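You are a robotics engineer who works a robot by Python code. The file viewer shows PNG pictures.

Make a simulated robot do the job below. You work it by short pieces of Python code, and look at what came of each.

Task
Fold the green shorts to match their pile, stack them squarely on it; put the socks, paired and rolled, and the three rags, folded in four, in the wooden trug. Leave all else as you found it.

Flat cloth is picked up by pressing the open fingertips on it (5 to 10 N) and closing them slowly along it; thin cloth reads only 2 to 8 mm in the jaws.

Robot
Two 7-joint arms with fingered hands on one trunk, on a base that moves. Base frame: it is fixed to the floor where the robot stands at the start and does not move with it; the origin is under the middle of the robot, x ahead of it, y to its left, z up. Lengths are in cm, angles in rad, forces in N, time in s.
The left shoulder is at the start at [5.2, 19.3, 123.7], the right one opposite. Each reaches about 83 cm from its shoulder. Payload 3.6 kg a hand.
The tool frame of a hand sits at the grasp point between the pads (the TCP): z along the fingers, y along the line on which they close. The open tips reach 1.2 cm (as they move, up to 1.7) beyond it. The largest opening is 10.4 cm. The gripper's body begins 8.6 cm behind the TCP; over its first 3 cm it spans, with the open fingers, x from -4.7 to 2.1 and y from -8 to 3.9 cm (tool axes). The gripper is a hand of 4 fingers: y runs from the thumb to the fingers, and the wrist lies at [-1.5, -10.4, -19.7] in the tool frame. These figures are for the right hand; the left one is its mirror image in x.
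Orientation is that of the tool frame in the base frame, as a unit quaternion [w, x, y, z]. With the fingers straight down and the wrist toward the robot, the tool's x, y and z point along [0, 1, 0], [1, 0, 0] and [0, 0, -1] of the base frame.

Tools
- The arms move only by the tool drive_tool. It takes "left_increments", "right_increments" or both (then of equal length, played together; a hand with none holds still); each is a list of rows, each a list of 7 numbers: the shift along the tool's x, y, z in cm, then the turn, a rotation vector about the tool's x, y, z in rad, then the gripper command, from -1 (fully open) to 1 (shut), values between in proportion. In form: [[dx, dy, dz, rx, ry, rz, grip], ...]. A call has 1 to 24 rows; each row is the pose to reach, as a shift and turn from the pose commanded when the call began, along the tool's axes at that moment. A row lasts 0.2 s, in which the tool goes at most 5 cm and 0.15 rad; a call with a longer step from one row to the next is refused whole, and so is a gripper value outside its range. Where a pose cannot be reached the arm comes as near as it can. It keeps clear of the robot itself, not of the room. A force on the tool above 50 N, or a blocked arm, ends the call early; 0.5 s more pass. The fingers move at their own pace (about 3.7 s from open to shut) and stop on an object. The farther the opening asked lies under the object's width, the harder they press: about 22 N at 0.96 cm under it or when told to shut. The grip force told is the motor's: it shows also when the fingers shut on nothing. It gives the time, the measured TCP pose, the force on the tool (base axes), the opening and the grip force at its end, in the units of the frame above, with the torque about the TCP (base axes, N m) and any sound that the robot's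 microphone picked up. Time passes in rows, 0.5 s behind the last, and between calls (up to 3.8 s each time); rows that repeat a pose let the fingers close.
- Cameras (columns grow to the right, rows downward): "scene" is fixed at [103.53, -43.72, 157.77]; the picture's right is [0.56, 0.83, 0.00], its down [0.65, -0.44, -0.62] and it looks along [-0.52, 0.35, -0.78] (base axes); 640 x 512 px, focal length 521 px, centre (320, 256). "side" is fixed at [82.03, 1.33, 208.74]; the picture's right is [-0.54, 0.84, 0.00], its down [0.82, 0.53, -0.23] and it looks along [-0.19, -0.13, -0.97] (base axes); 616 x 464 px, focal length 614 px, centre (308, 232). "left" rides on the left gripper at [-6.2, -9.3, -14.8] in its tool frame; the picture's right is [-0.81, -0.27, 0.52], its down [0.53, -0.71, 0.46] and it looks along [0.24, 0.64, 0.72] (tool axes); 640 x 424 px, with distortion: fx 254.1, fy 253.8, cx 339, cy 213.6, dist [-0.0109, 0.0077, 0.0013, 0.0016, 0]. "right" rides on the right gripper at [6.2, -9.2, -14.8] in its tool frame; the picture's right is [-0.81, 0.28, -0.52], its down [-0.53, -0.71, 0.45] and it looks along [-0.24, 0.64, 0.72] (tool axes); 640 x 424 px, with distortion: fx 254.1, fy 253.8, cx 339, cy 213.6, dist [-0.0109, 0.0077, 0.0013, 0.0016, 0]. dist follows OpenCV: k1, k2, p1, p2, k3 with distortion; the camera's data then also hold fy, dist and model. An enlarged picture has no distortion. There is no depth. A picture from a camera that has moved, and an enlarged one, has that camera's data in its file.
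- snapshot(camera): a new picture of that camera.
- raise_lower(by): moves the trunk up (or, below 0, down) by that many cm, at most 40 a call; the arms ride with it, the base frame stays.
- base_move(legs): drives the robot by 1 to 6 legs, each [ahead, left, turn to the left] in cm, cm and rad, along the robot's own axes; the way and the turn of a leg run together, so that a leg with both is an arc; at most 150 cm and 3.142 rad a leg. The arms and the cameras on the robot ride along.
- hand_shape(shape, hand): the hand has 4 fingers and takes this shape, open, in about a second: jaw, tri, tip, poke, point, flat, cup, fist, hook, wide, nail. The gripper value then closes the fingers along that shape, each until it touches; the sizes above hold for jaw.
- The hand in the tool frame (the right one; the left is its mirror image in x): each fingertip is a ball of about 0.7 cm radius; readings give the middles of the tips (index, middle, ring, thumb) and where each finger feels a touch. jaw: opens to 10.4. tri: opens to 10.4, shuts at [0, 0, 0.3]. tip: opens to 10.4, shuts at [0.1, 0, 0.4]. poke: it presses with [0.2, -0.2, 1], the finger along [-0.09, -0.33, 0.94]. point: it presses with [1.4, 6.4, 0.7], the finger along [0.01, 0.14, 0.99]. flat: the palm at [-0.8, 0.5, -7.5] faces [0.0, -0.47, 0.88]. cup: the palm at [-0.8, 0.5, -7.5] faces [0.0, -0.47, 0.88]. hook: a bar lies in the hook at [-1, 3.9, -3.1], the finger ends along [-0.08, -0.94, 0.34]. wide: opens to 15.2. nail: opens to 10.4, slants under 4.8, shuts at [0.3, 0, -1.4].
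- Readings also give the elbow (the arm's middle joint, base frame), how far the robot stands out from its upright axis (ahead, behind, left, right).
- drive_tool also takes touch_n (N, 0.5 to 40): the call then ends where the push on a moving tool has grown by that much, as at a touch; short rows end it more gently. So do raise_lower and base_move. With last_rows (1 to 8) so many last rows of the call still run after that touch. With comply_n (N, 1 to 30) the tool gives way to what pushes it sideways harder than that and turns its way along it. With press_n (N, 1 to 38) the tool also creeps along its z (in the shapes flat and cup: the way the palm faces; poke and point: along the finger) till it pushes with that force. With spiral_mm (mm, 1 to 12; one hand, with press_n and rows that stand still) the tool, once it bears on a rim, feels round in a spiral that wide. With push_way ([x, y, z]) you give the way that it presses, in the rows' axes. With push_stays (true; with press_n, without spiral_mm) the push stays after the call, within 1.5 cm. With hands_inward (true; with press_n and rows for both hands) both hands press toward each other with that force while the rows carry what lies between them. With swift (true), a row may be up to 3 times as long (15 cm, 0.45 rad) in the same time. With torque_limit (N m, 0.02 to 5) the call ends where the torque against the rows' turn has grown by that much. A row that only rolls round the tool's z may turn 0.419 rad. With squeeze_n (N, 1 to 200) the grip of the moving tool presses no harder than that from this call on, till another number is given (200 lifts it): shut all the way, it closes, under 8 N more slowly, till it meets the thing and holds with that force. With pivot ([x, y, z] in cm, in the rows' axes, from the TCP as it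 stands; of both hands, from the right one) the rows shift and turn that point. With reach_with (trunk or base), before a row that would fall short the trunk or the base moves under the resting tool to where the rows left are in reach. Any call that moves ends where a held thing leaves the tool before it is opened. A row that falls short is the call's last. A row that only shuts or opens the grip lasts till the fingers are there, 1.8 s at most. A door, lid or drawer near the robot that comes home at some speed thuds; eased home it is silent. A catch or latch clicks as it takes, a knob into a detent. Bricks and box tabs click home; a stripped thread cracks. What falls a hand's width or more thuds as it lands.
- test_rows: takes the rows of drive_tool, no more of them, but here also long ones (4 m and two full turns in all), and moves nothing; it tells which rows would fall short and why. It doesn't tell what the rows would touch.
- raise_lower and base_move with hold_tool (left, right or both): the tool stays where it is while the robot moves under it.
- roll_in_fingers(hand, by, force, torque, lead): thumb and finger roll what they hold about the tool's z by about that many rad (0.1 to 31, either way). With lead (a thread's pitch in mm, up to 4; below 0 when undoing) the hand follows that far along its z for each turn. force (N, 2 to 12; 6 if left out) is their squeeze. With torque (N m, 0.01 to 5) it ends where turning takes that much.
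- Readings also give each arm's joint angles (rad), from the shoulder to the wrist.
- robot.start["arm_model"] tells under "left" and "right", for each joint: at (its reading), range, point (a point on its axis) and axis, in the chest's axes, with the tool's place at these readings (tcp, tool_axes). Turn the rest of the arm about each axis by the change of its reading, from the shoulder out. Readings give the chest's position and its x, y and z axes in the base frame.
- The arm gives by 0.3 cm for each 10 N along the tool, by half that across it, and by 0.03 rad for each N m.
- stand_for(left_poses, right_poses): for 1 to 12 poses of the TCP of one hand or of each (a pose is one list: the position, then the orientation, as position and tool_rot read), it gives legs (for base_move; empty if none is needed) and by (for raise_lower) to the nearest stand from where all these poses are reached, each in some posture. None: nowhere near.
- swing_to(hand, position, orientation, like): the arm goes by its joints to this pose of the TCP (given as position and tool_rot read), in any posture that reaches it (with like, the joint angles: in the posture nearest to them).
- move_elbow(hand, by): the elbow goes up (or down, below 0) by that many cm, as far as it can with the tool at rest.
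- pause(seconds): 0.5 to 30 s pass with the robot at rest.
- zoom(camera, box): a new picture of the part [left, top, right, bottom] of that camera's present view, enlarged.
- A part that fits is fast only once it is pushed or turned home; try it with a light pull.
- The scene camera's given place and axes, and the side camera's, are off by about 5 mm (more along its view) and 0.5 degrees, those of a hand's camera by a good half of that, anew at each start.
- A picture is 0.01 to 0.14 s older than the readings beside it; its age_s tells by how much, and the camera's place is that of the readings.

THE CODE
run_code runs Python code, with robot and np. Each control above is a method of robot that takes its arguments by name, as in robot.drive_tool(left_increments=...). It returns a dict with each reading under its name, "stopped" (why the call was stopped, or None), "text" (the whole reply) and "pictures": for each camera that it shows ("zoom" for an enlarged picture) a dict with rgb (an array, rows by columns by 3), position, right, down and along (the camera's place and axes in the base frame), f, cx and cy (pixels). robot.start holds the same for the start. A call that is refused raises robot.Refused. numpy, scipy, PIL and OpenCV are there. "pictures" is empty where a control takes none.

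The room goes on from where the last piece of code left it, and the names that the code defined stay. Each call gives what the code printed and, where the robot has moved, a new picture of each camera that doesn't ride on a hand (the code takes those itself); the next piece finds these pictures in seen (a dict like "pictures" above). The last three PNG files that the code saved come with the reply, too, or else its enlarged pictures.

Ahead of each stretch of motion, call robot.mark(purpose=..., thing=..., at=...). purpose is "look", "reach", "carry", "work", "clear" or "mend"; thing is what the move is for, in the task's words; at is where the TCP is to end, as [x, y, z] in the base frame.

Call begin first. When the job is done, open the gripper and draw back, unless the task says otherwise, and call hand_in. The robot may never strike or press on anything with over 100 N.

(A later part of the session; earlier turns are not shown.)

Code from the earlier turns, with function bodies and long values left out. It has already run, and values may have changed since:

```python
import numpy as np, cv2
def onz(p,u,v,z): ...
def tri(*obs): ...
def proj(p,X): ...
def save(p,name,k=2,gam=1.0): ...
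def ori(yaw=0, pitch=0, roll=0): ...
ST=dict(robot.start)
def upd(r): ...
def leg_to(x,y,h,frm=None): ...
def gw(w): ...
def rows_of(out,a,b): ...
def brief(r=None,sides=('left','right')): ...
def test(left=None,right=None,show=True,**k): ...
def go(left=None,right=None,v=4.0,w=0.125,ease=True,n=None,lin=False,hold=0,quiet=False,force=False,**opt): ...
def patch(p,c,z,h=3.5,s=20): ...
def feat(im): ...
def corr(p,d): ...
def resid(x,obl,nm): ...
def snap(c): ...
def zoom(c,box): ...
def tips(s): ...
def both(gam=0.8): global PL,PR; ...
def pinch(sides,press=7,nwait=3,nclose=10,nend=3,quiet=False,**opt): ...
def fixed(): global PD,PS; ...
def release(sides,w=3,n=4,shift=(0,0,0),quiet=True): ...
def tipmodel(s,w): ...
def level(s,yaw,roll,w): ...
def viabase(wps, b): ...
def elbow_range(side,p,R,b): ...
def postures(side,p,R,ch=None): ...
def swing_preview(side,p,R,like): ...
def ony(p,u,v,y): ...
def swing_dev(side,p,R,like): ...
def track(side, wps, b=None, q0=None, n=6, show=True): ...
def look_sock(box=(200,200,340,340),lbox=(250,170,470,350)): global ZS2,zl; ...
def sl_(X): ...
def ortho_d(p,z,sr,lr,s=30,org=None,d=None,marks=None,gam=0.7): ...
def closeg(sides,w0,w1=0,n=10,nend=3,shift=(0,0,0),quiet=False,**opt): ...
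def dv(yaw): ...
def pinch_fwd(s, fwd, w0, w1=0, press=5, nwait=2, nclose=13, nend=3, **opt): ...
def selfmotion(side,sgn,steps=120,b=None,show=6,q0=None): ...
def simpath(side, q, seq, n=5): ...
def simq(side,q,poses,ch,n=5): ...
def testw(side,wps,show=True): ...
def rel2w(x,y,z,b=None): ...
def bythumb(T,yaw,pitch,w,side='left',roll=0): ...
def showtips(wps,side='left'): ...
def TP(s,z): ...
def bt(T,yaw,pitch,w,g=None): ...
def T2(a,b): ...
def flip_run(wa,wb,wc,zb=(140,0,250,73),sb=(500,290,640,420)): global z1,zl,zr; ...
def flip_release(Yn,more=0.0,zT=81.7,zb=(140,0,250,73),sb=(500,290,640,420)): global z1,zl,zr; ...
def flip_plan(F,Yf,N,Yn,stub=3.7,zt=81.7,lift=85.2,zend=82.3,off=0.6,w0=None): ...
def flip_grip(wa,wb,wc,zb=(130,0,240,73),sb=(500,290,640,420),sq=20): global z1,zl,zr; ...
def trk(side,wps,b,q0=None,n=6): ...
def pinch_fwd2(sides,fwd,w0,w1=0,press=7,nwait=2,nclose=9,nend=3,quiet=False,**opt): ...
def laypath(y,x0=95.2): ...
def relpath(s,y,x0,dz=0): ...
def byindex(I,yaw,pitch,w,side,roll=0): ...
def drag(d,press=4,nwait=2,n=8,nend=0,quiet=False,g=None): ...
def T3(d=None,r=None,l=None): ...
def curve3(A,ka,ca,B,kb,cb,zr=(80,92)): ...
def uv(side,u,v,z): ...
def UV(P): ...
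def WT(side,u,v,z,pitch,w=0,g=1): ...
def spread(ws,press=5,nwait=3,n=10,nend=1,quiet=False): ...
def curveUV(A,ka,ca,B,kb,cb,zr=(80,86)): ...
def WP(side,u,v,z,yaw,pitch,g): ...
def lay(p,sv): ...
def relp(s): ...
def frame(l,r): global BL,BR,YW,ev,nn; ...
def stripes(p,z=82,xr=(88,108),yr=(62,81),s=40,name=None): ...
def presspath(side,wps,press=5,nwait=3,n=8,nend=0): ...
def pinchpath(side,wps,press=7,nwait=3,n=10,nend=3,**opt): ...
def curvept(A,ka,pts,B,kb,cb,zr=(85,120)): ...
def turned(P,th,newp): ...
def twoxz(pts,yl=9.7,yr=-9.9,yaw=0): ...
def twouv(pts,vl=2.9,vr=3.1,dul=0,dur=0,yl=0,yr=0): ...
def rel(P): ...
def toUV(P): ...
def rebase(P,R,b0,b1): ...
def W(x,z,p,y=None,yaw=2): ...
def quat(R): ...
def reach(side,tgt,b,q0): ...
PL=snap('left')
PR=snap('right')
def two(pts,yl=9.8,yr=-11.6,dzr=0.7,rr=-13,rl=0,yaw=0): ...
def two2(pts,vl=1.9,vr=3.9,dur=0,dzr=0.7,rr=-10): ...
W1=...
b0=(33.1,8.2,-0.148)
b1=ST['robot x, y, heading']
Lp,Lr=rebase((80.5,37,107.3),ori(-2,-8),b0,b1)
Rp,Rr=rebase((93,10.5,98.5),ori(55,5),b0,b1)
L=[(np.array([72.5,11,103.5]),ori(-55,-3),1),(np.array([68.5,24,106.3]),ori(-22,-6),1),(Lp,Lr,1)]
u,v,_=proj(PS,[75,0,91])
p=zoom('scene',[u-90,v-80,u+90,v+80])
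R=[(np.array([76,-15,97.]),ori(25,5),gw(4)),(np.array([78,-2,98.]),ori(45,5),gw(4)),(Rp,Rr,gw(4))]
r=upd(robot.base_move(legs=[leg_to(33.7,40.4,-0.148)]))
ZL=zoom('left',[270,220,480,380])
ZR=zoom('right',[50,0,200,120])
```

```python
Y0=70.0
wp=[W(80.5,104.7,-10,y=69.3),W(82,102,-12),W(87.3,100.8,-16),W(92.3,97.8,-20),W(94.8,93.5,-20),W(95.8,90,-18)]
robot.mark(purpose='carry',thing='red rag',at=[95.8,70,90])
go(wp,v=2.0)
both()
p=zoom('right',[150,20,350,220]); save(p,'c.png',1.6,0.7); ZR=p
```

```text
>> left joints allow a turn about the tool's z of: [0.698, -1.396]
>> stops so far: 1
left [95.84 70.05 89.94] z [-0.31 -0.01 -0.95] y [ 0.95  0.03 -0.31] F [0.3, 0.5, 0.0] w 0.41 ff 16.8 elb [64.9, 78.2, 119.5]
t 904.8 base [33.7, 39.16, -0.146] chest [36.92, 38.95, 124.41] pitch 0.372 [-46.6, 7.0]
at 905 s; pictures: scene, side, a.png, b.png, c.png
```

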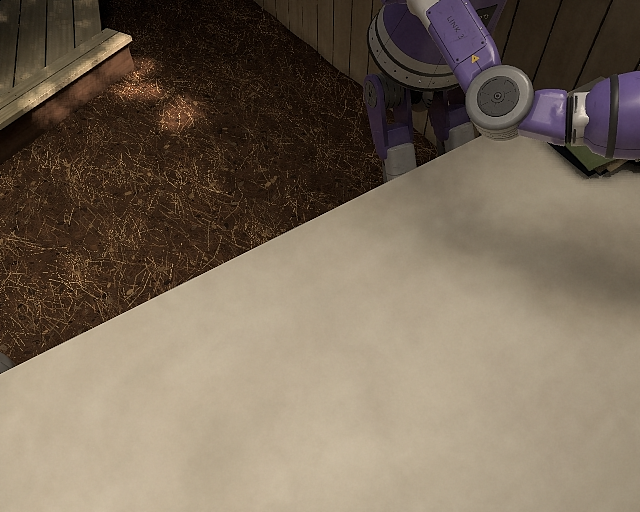

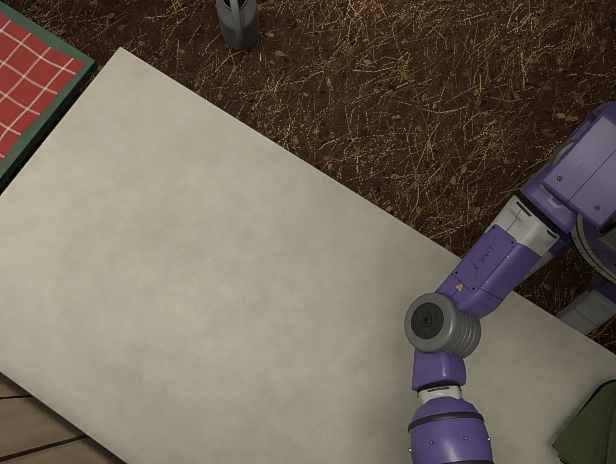

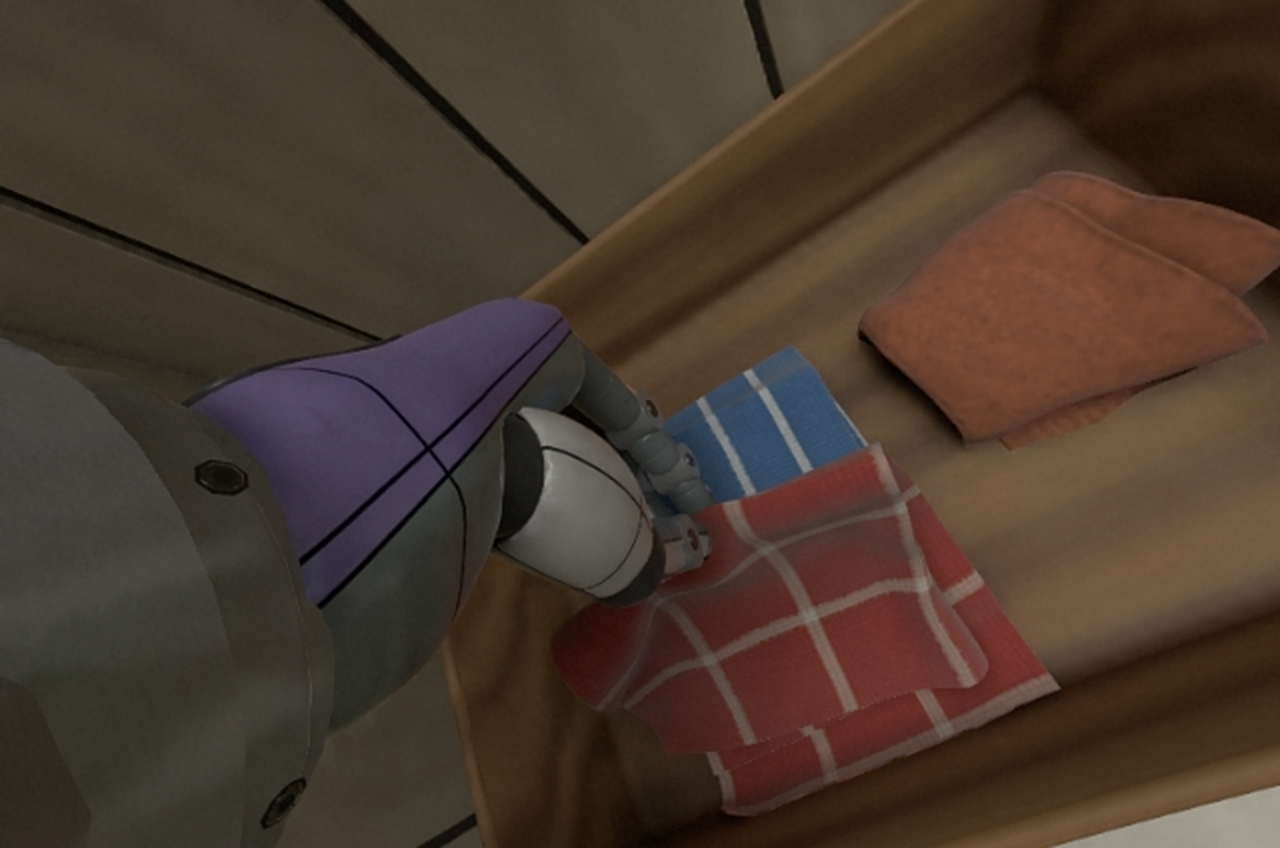

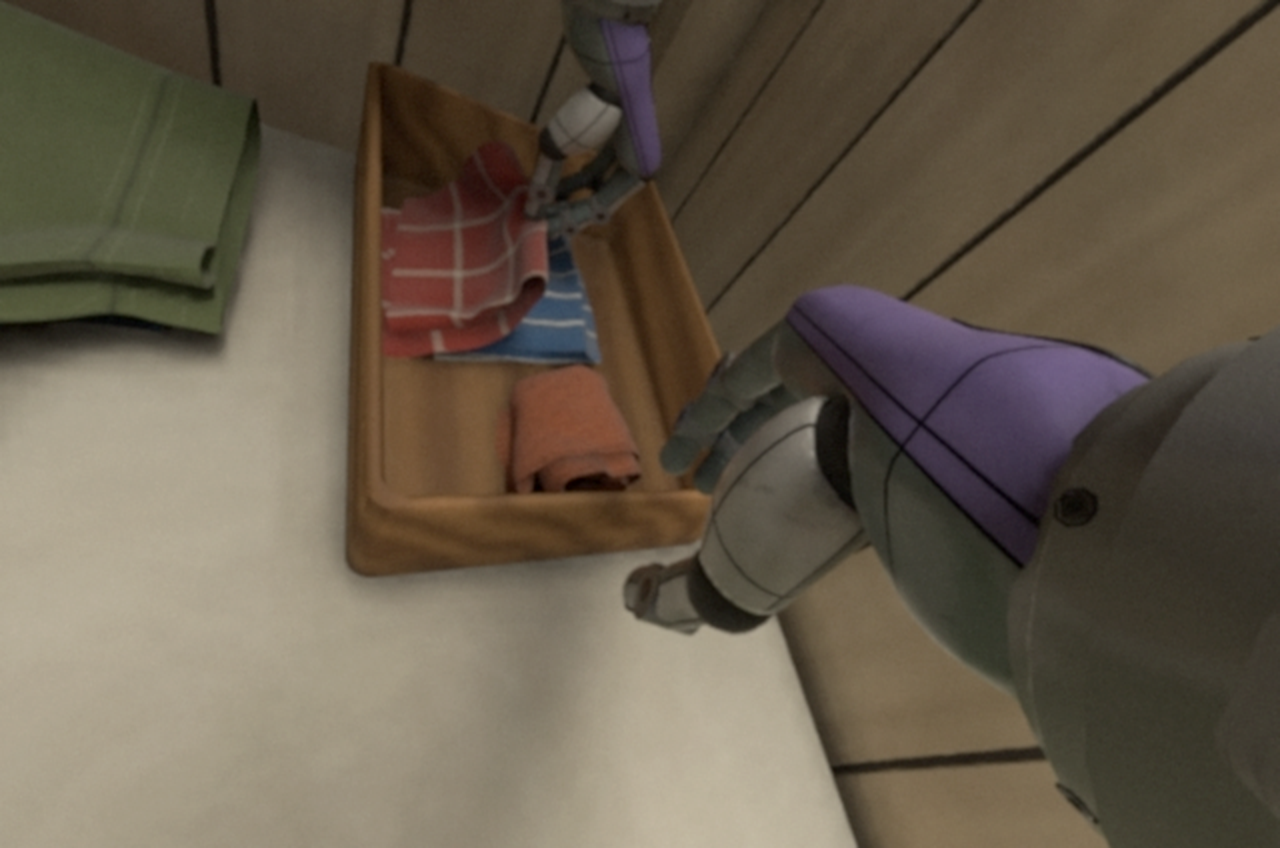

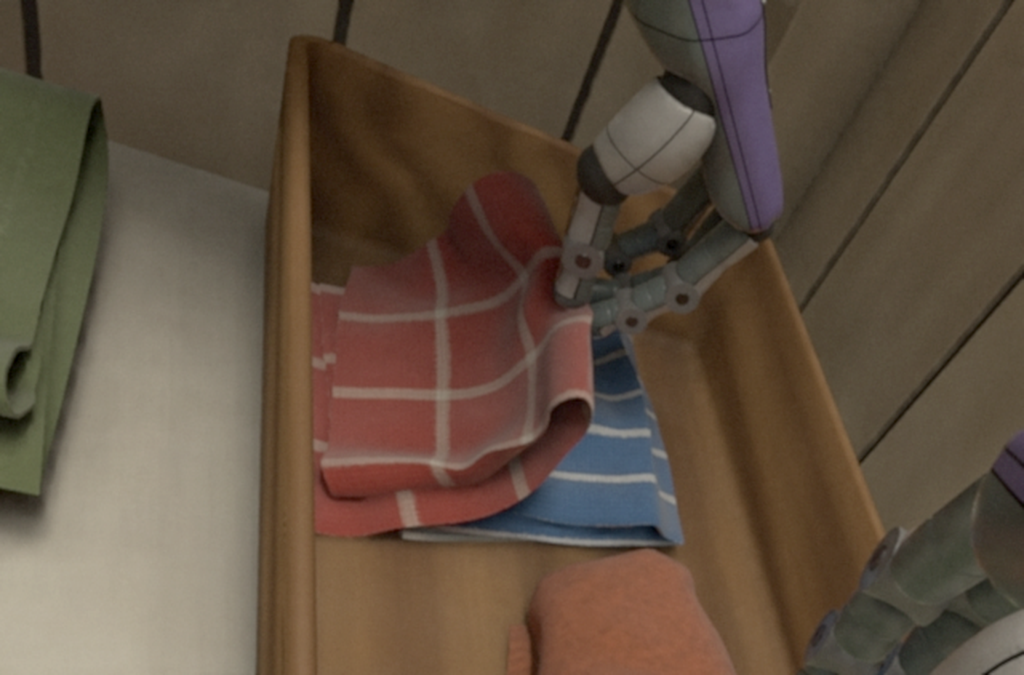

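```python
ZL=zoom('left',[270,290,540,424]); save(ZL,'a.png',2,0.55)
ZR=zoom('right',[180,60,300,190]); save(ZR,'b.png',1.9,0.6)
print(ZL['rgb'].shape)
```

```text
(422, 640, 3)
at 905 s; pictures: a.png, b.png
```

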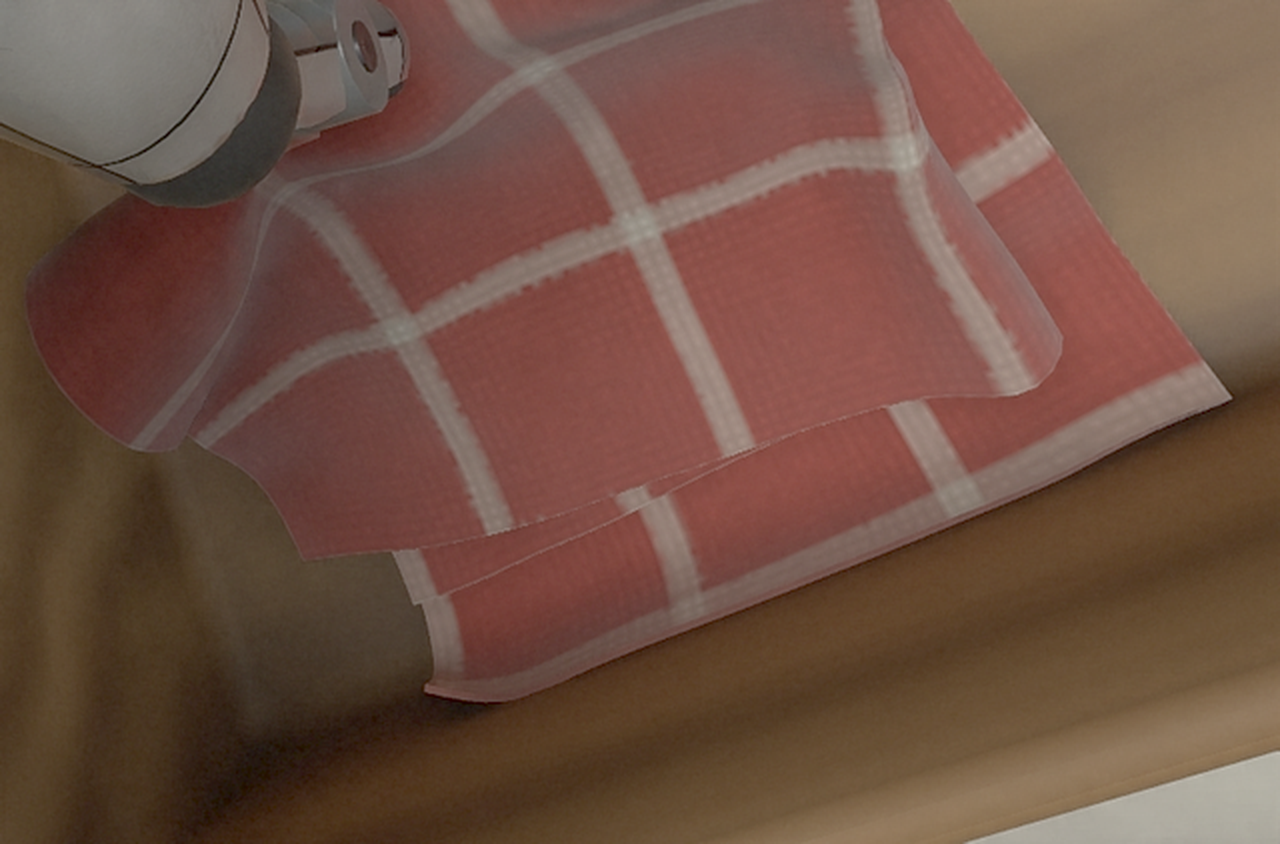

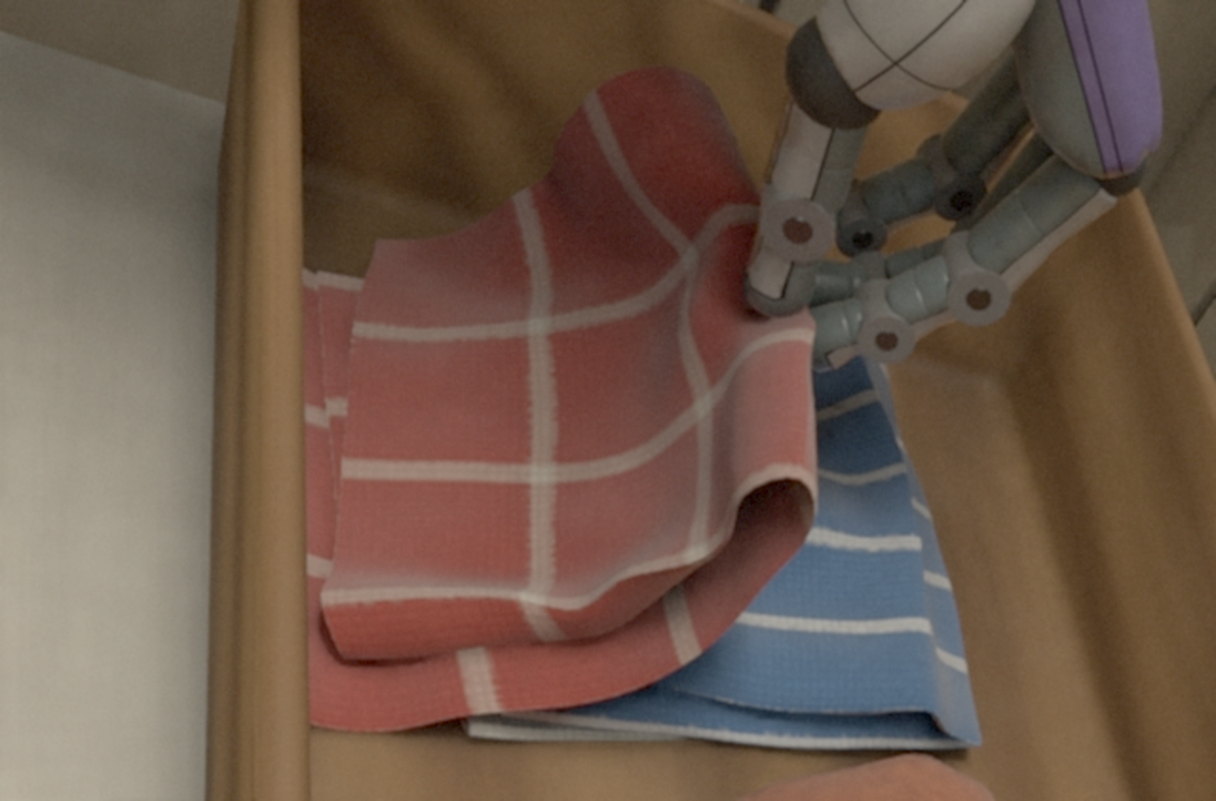

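```python
for nm,a,b in [('L1 left corner',(302,560),(378,240)),('L2 corner',(415,604),(316,272)),('L1 right',(1060,345),(338,658)),('L1 foldstripe end',(1012,393),(323,597)),('L1 s end',(738,450),(342,467)),('L1 s2 end',(497,530),(353,330)),('L2 s end',(640,508),(326,405)),('low stripe edge',(1042,138),(485,712)),('L1 cross',(632,226),(541,471)),('L1 cross2',(400,330),(539,325)),('L1 crossF',(900,155),(541,601))]:
    print(nm,tri((ZL,a[0]/2,a[1]/2),(ZR,b[0]/1.9,b[1]/1.9)))
for z in (81,82,83,84): print(z,onz(ZL,1230/2,398/2,z).round(1),onz(ZL,426/2,690/2,z).round(1),onz(ZL,690/2,610/2,z).round(1),onz(ZL,960/2,500/2,z).round(1))
```

```text
L1 left corner (array([88.39, 78.69, 81.45]), [0.04, 0.04])
L2 corner (array([86.88, 76.71, 81.36]), [0.01, 0.01])
L1 right (array([87.01, 63.51, 81.35]), [0.11, 0.11])
L1 foldstripe end (array([86.7 , 64.62, 82.05]), [0.03, 0.03])
L1 s end (array([87.29, 69.38, 81.6 ]), [0.0, 0.0])
L1 s2 end (array([87.61, 74.29, 81.79]), [0.02, 0.02])
L2 s end (array([87.  , 71.59, 81.47]), [0.0, 0.0])
low stripe edge (array([90.  , 61.97, 81.93]), [0.03, 0.03])
L1 cross (array([91.49, 68.88, 83.35]), [0.0, 0.0])
L1 cross2 (array([91.6 , 73.56, 84.1 ]), [0.03, 0.03])
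L1 crossF (array([90.88, 64.1 , 83.77]), [0.14, 0.14])
81 [85.3 61.7 81. ] [85.4 77.3 81. ] [85.1 71.7 81. ] [85.2 66.4 81. ]
82 [85.5 61.8 82. ] [85.6 76.8 82. ] [85.4 71.4 82. ] [85.5 66.3 82. ]
83 [85.8 61.9 83. ] [85.9 76.3 83. ] [85.6 71.1 83. ] [85.8 66.2 83. ]
84 [86.  61.9 84. ] [86.2 75.8 84. ] [85.9 70.8 84. ] [86.  66.1 84. ]
at 905 s; pictures: none, as the robot has not moved
```

```python
wp=[W(98.8,88.2,-14,y=69.9),W(101.2,86.2,-8,y=69.8)]
robot.mark(purpose='carry',thing='red rag',at=[101.2,69.8,86.2])
go(wp,v=1.3)
both()
ZR=zoom('right',[180,70,320,200]); save(ZR,'c.png',1.9,0.6)
```

```text
>> left joints allow a turn about the tool's z of: [0.524, -1.222]
>> stops so far: 1
left [101.15  69.77  86.2 ] z [-0.14 -0.01 -0.99] y [ 0.99  0.03 -0.14] F [0.2, 0.1, -0.5] w 0.41 ff 17.5 elb [66.6, 75.3, 117.1]
t 906.7 base [33.7, 39.16, -0.146] chest [36.87, 38.95, 124.54] pitch 0.369 [-46.6, 7.0]
at 907 s; pictures: scene, side, a.png, b.png, c.png
```

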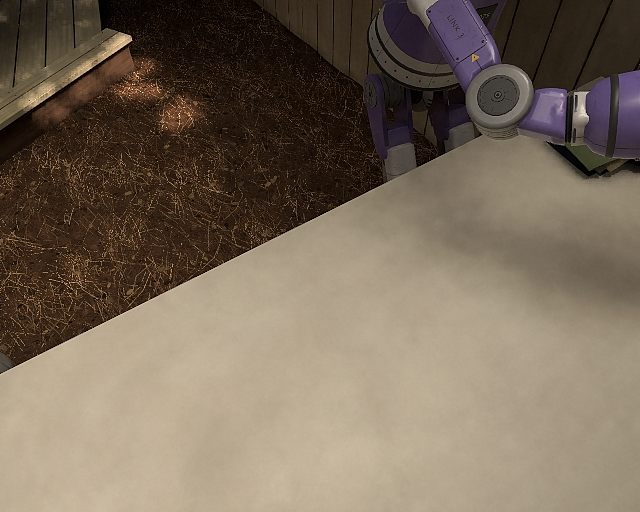

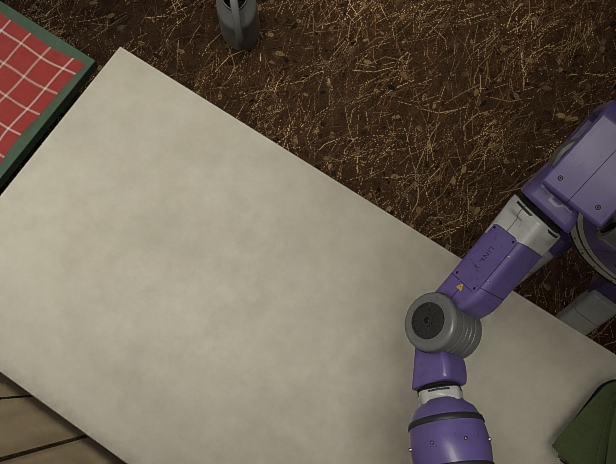

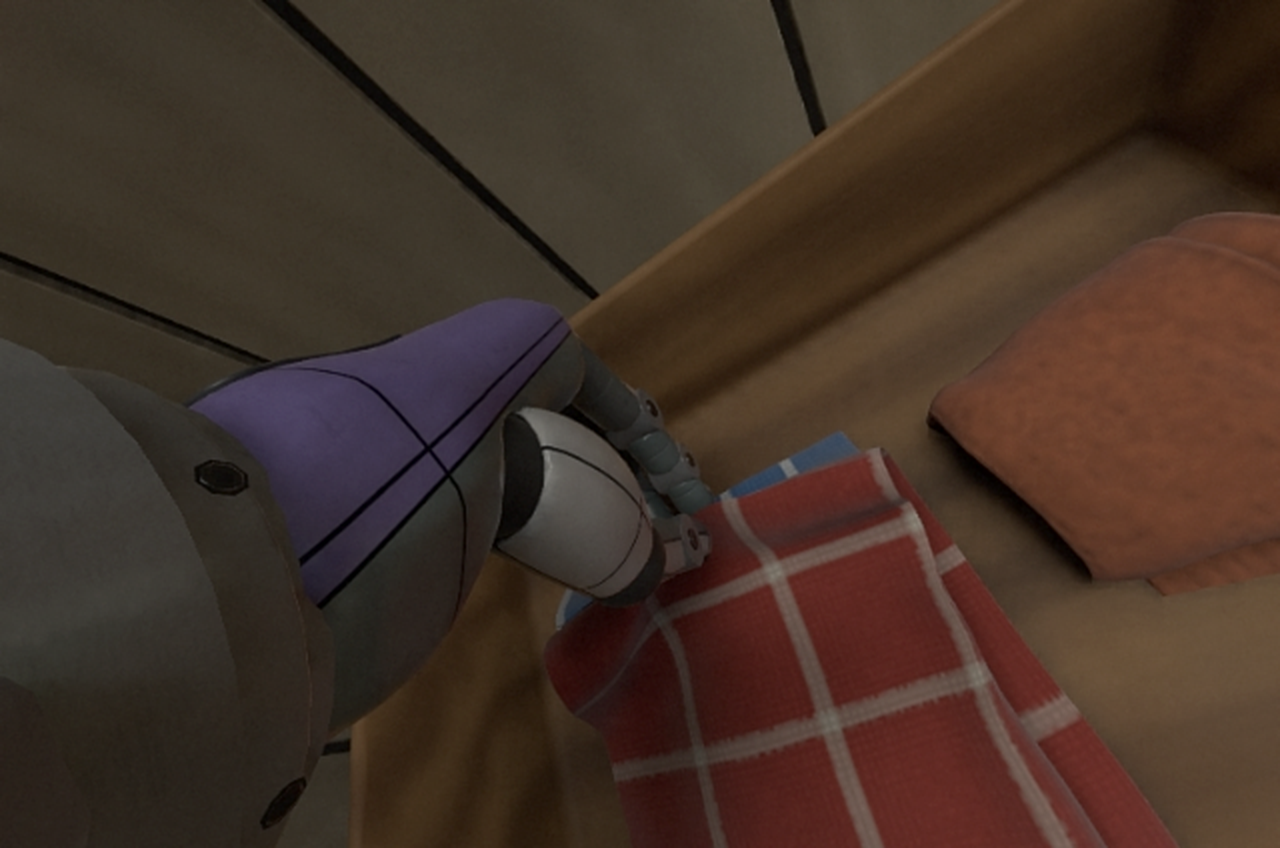

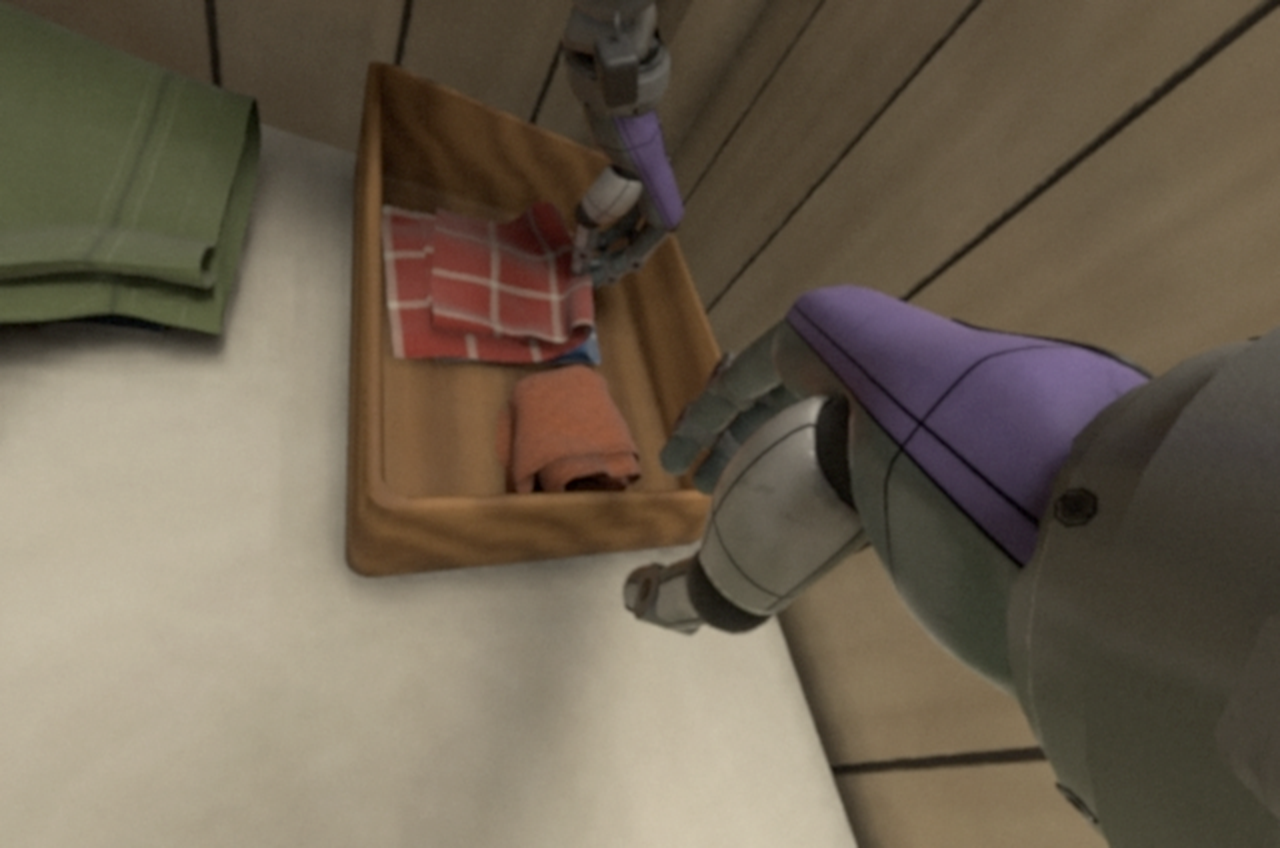

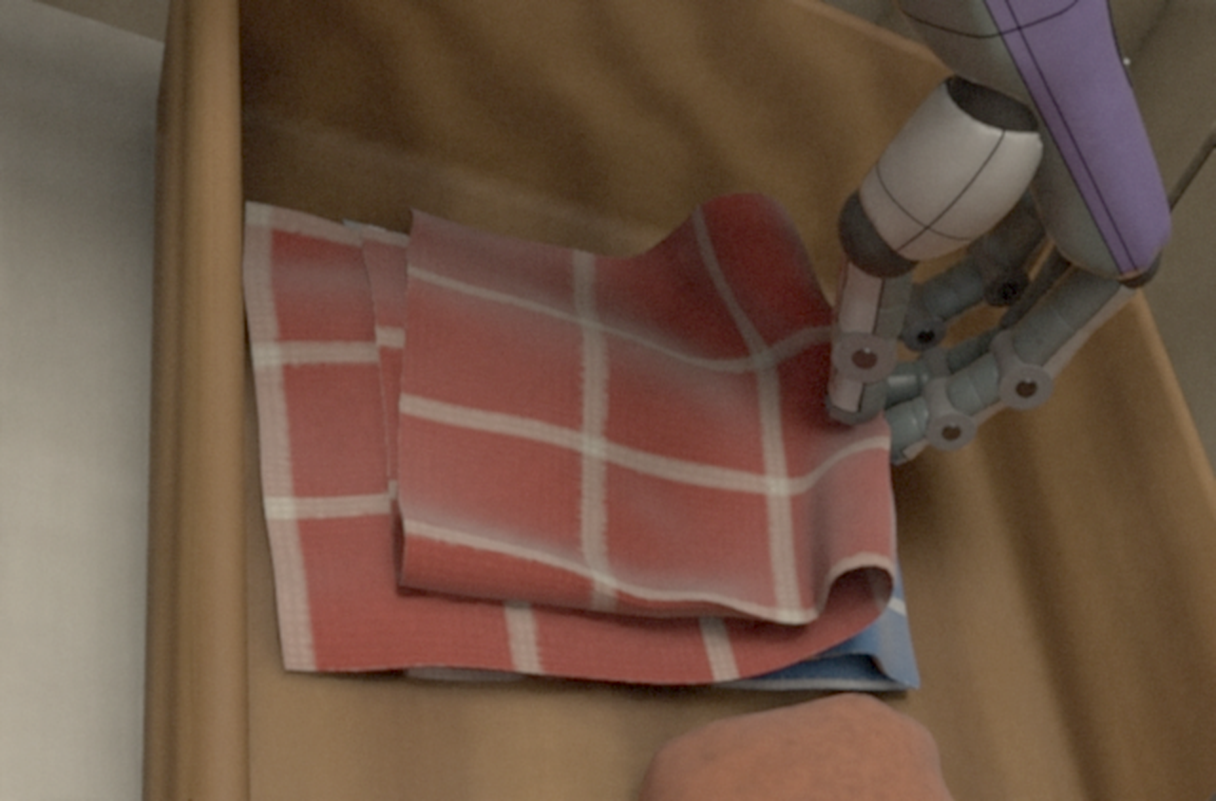

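```python
ZR0=ZR
print('before',[onz(ZR,a/1.9,b/1.9,z).round(1) for a,b,z in [(283,668,81.2),(400,585,82.5),(400,403,83),(413,209,82.5),(247,202,81.3)]])
robot.mark(purpose='work',thing='red rag',at=[98.8,69.6,85.2])
go([W(100.6,85.5,-10,y=69.75),W(98.8,85.1,-12,y=69.6)],v=0.7)
both()
ZR=zoom('right',[180,70,320,200]); save(ZR,'c.png',1.9,0.6)
```

```text
before [array([87.2, 61.5, 81.2]), array([89.5, 63.4, 82.5]), array([89.7, 68.9, 83. ]), array([90.6, 77.2, 82.5]), array([86.7, 77.1, 81.3])]
>> left joints allow a turn about the tool's z of: [0.524, -1.222]
>> stops so far: 1
left [98.8  69.66 85.15] z [-0.21 -0.01 -0.98] y [ 0.98  0.04 -0.21] F [0.3, 0.8, -0.1] w 0.41 ff 17.3 elb [66.0, 76.0, 117.0]
t 908.2 base [33.7, 39.16, -0.146] chest [36.86, 38.95, 124.54] pitch 0.369 [-46.6, 7.0]
at 908 s; pictures: scene, side, a.png, b.png, c.png
```

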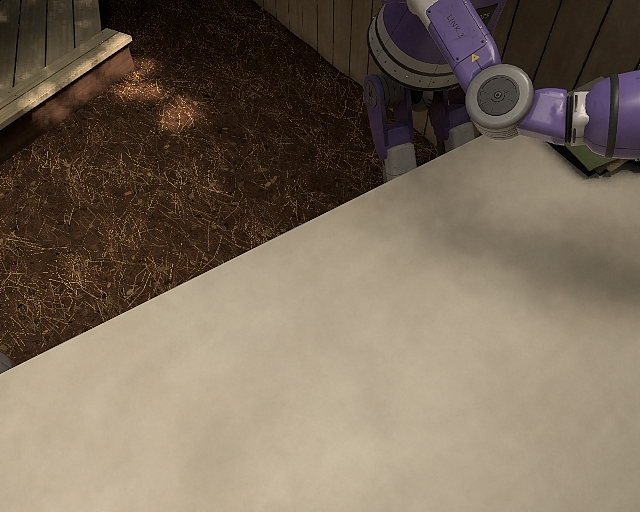

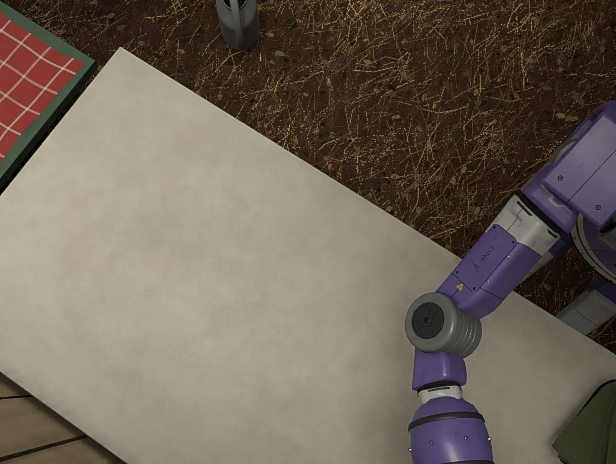

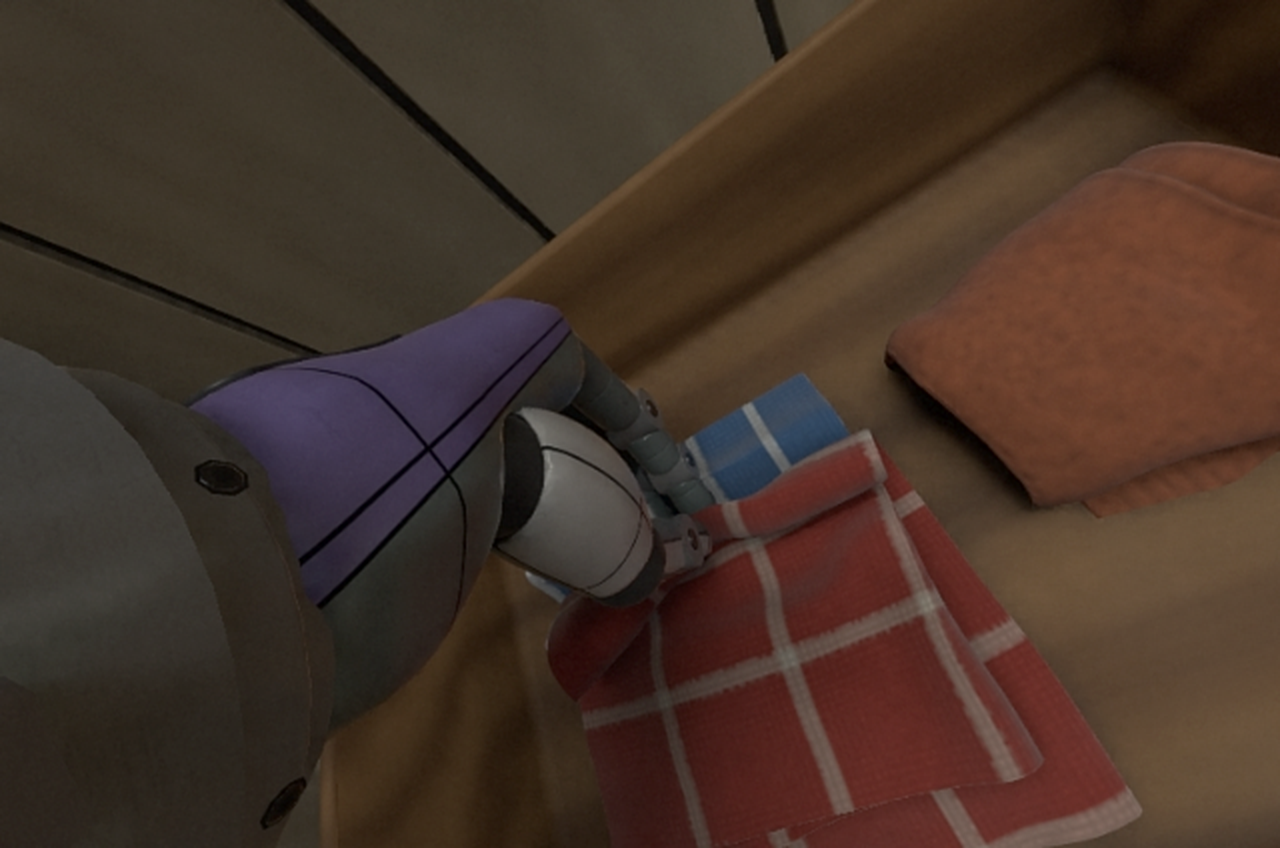

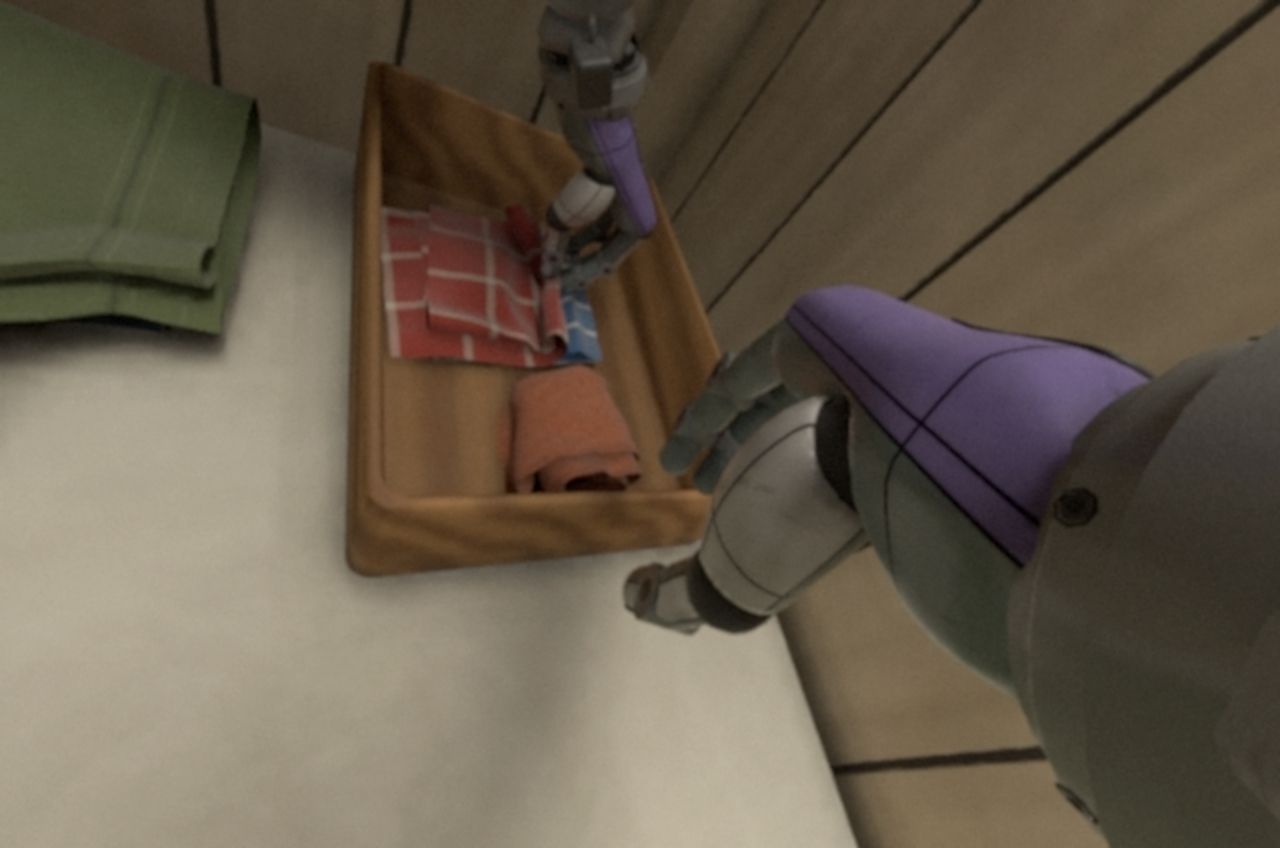

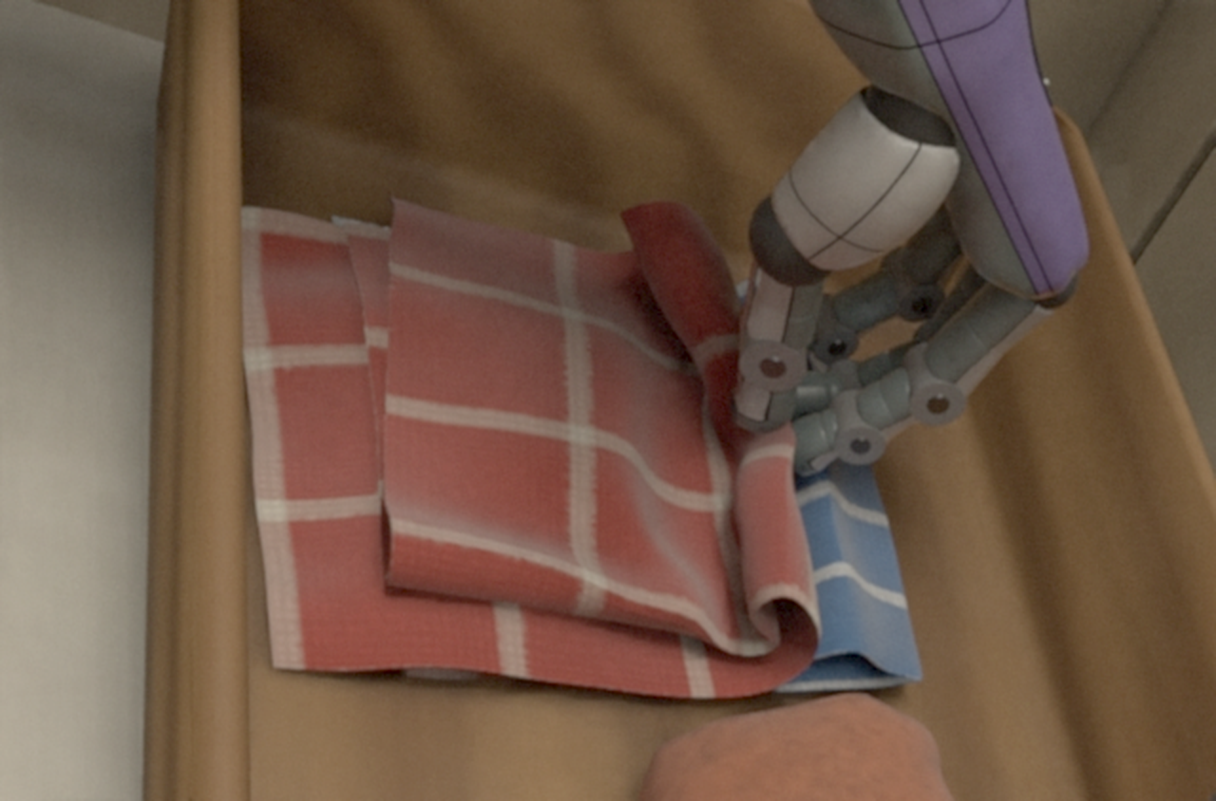

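```python
robot.mark(purpose='mend',thing='red rag',at=[88.3,69.6,96.2])
go([W(98.3,88.3,-12,y=69.6),W(95,92.6,-12,y=69.5),W(91.5,95.3,-12,y=69.4),W(88.5,96.3,-12,y=69.4)],v=1.6)
both()
ZR=zoom('right',[165,20,305,190]); save(ZR,'c.png',1.9,0.6)
```

```text
>> left joints allow a turn about the tool's z of: [1.92, -2.443]
>> stops so far: 1
left [88.57 69.39 96.3 ] z [-0.21 -0.01 -0.98] y [ 0.98  0.04 -0.21] F [0.1, 0.6, -0.7] w 0.41 ff 17.0 elb [57.5, 84.7, 122.5]
t 911.0 base [33.7, 39.16, -0.146] chest [36.84, 38.95, 124.61] pitch 0.367 [-46.6, 7.0]
at 912 s; pictures: scene, side, a.png, b.png, c.png
```

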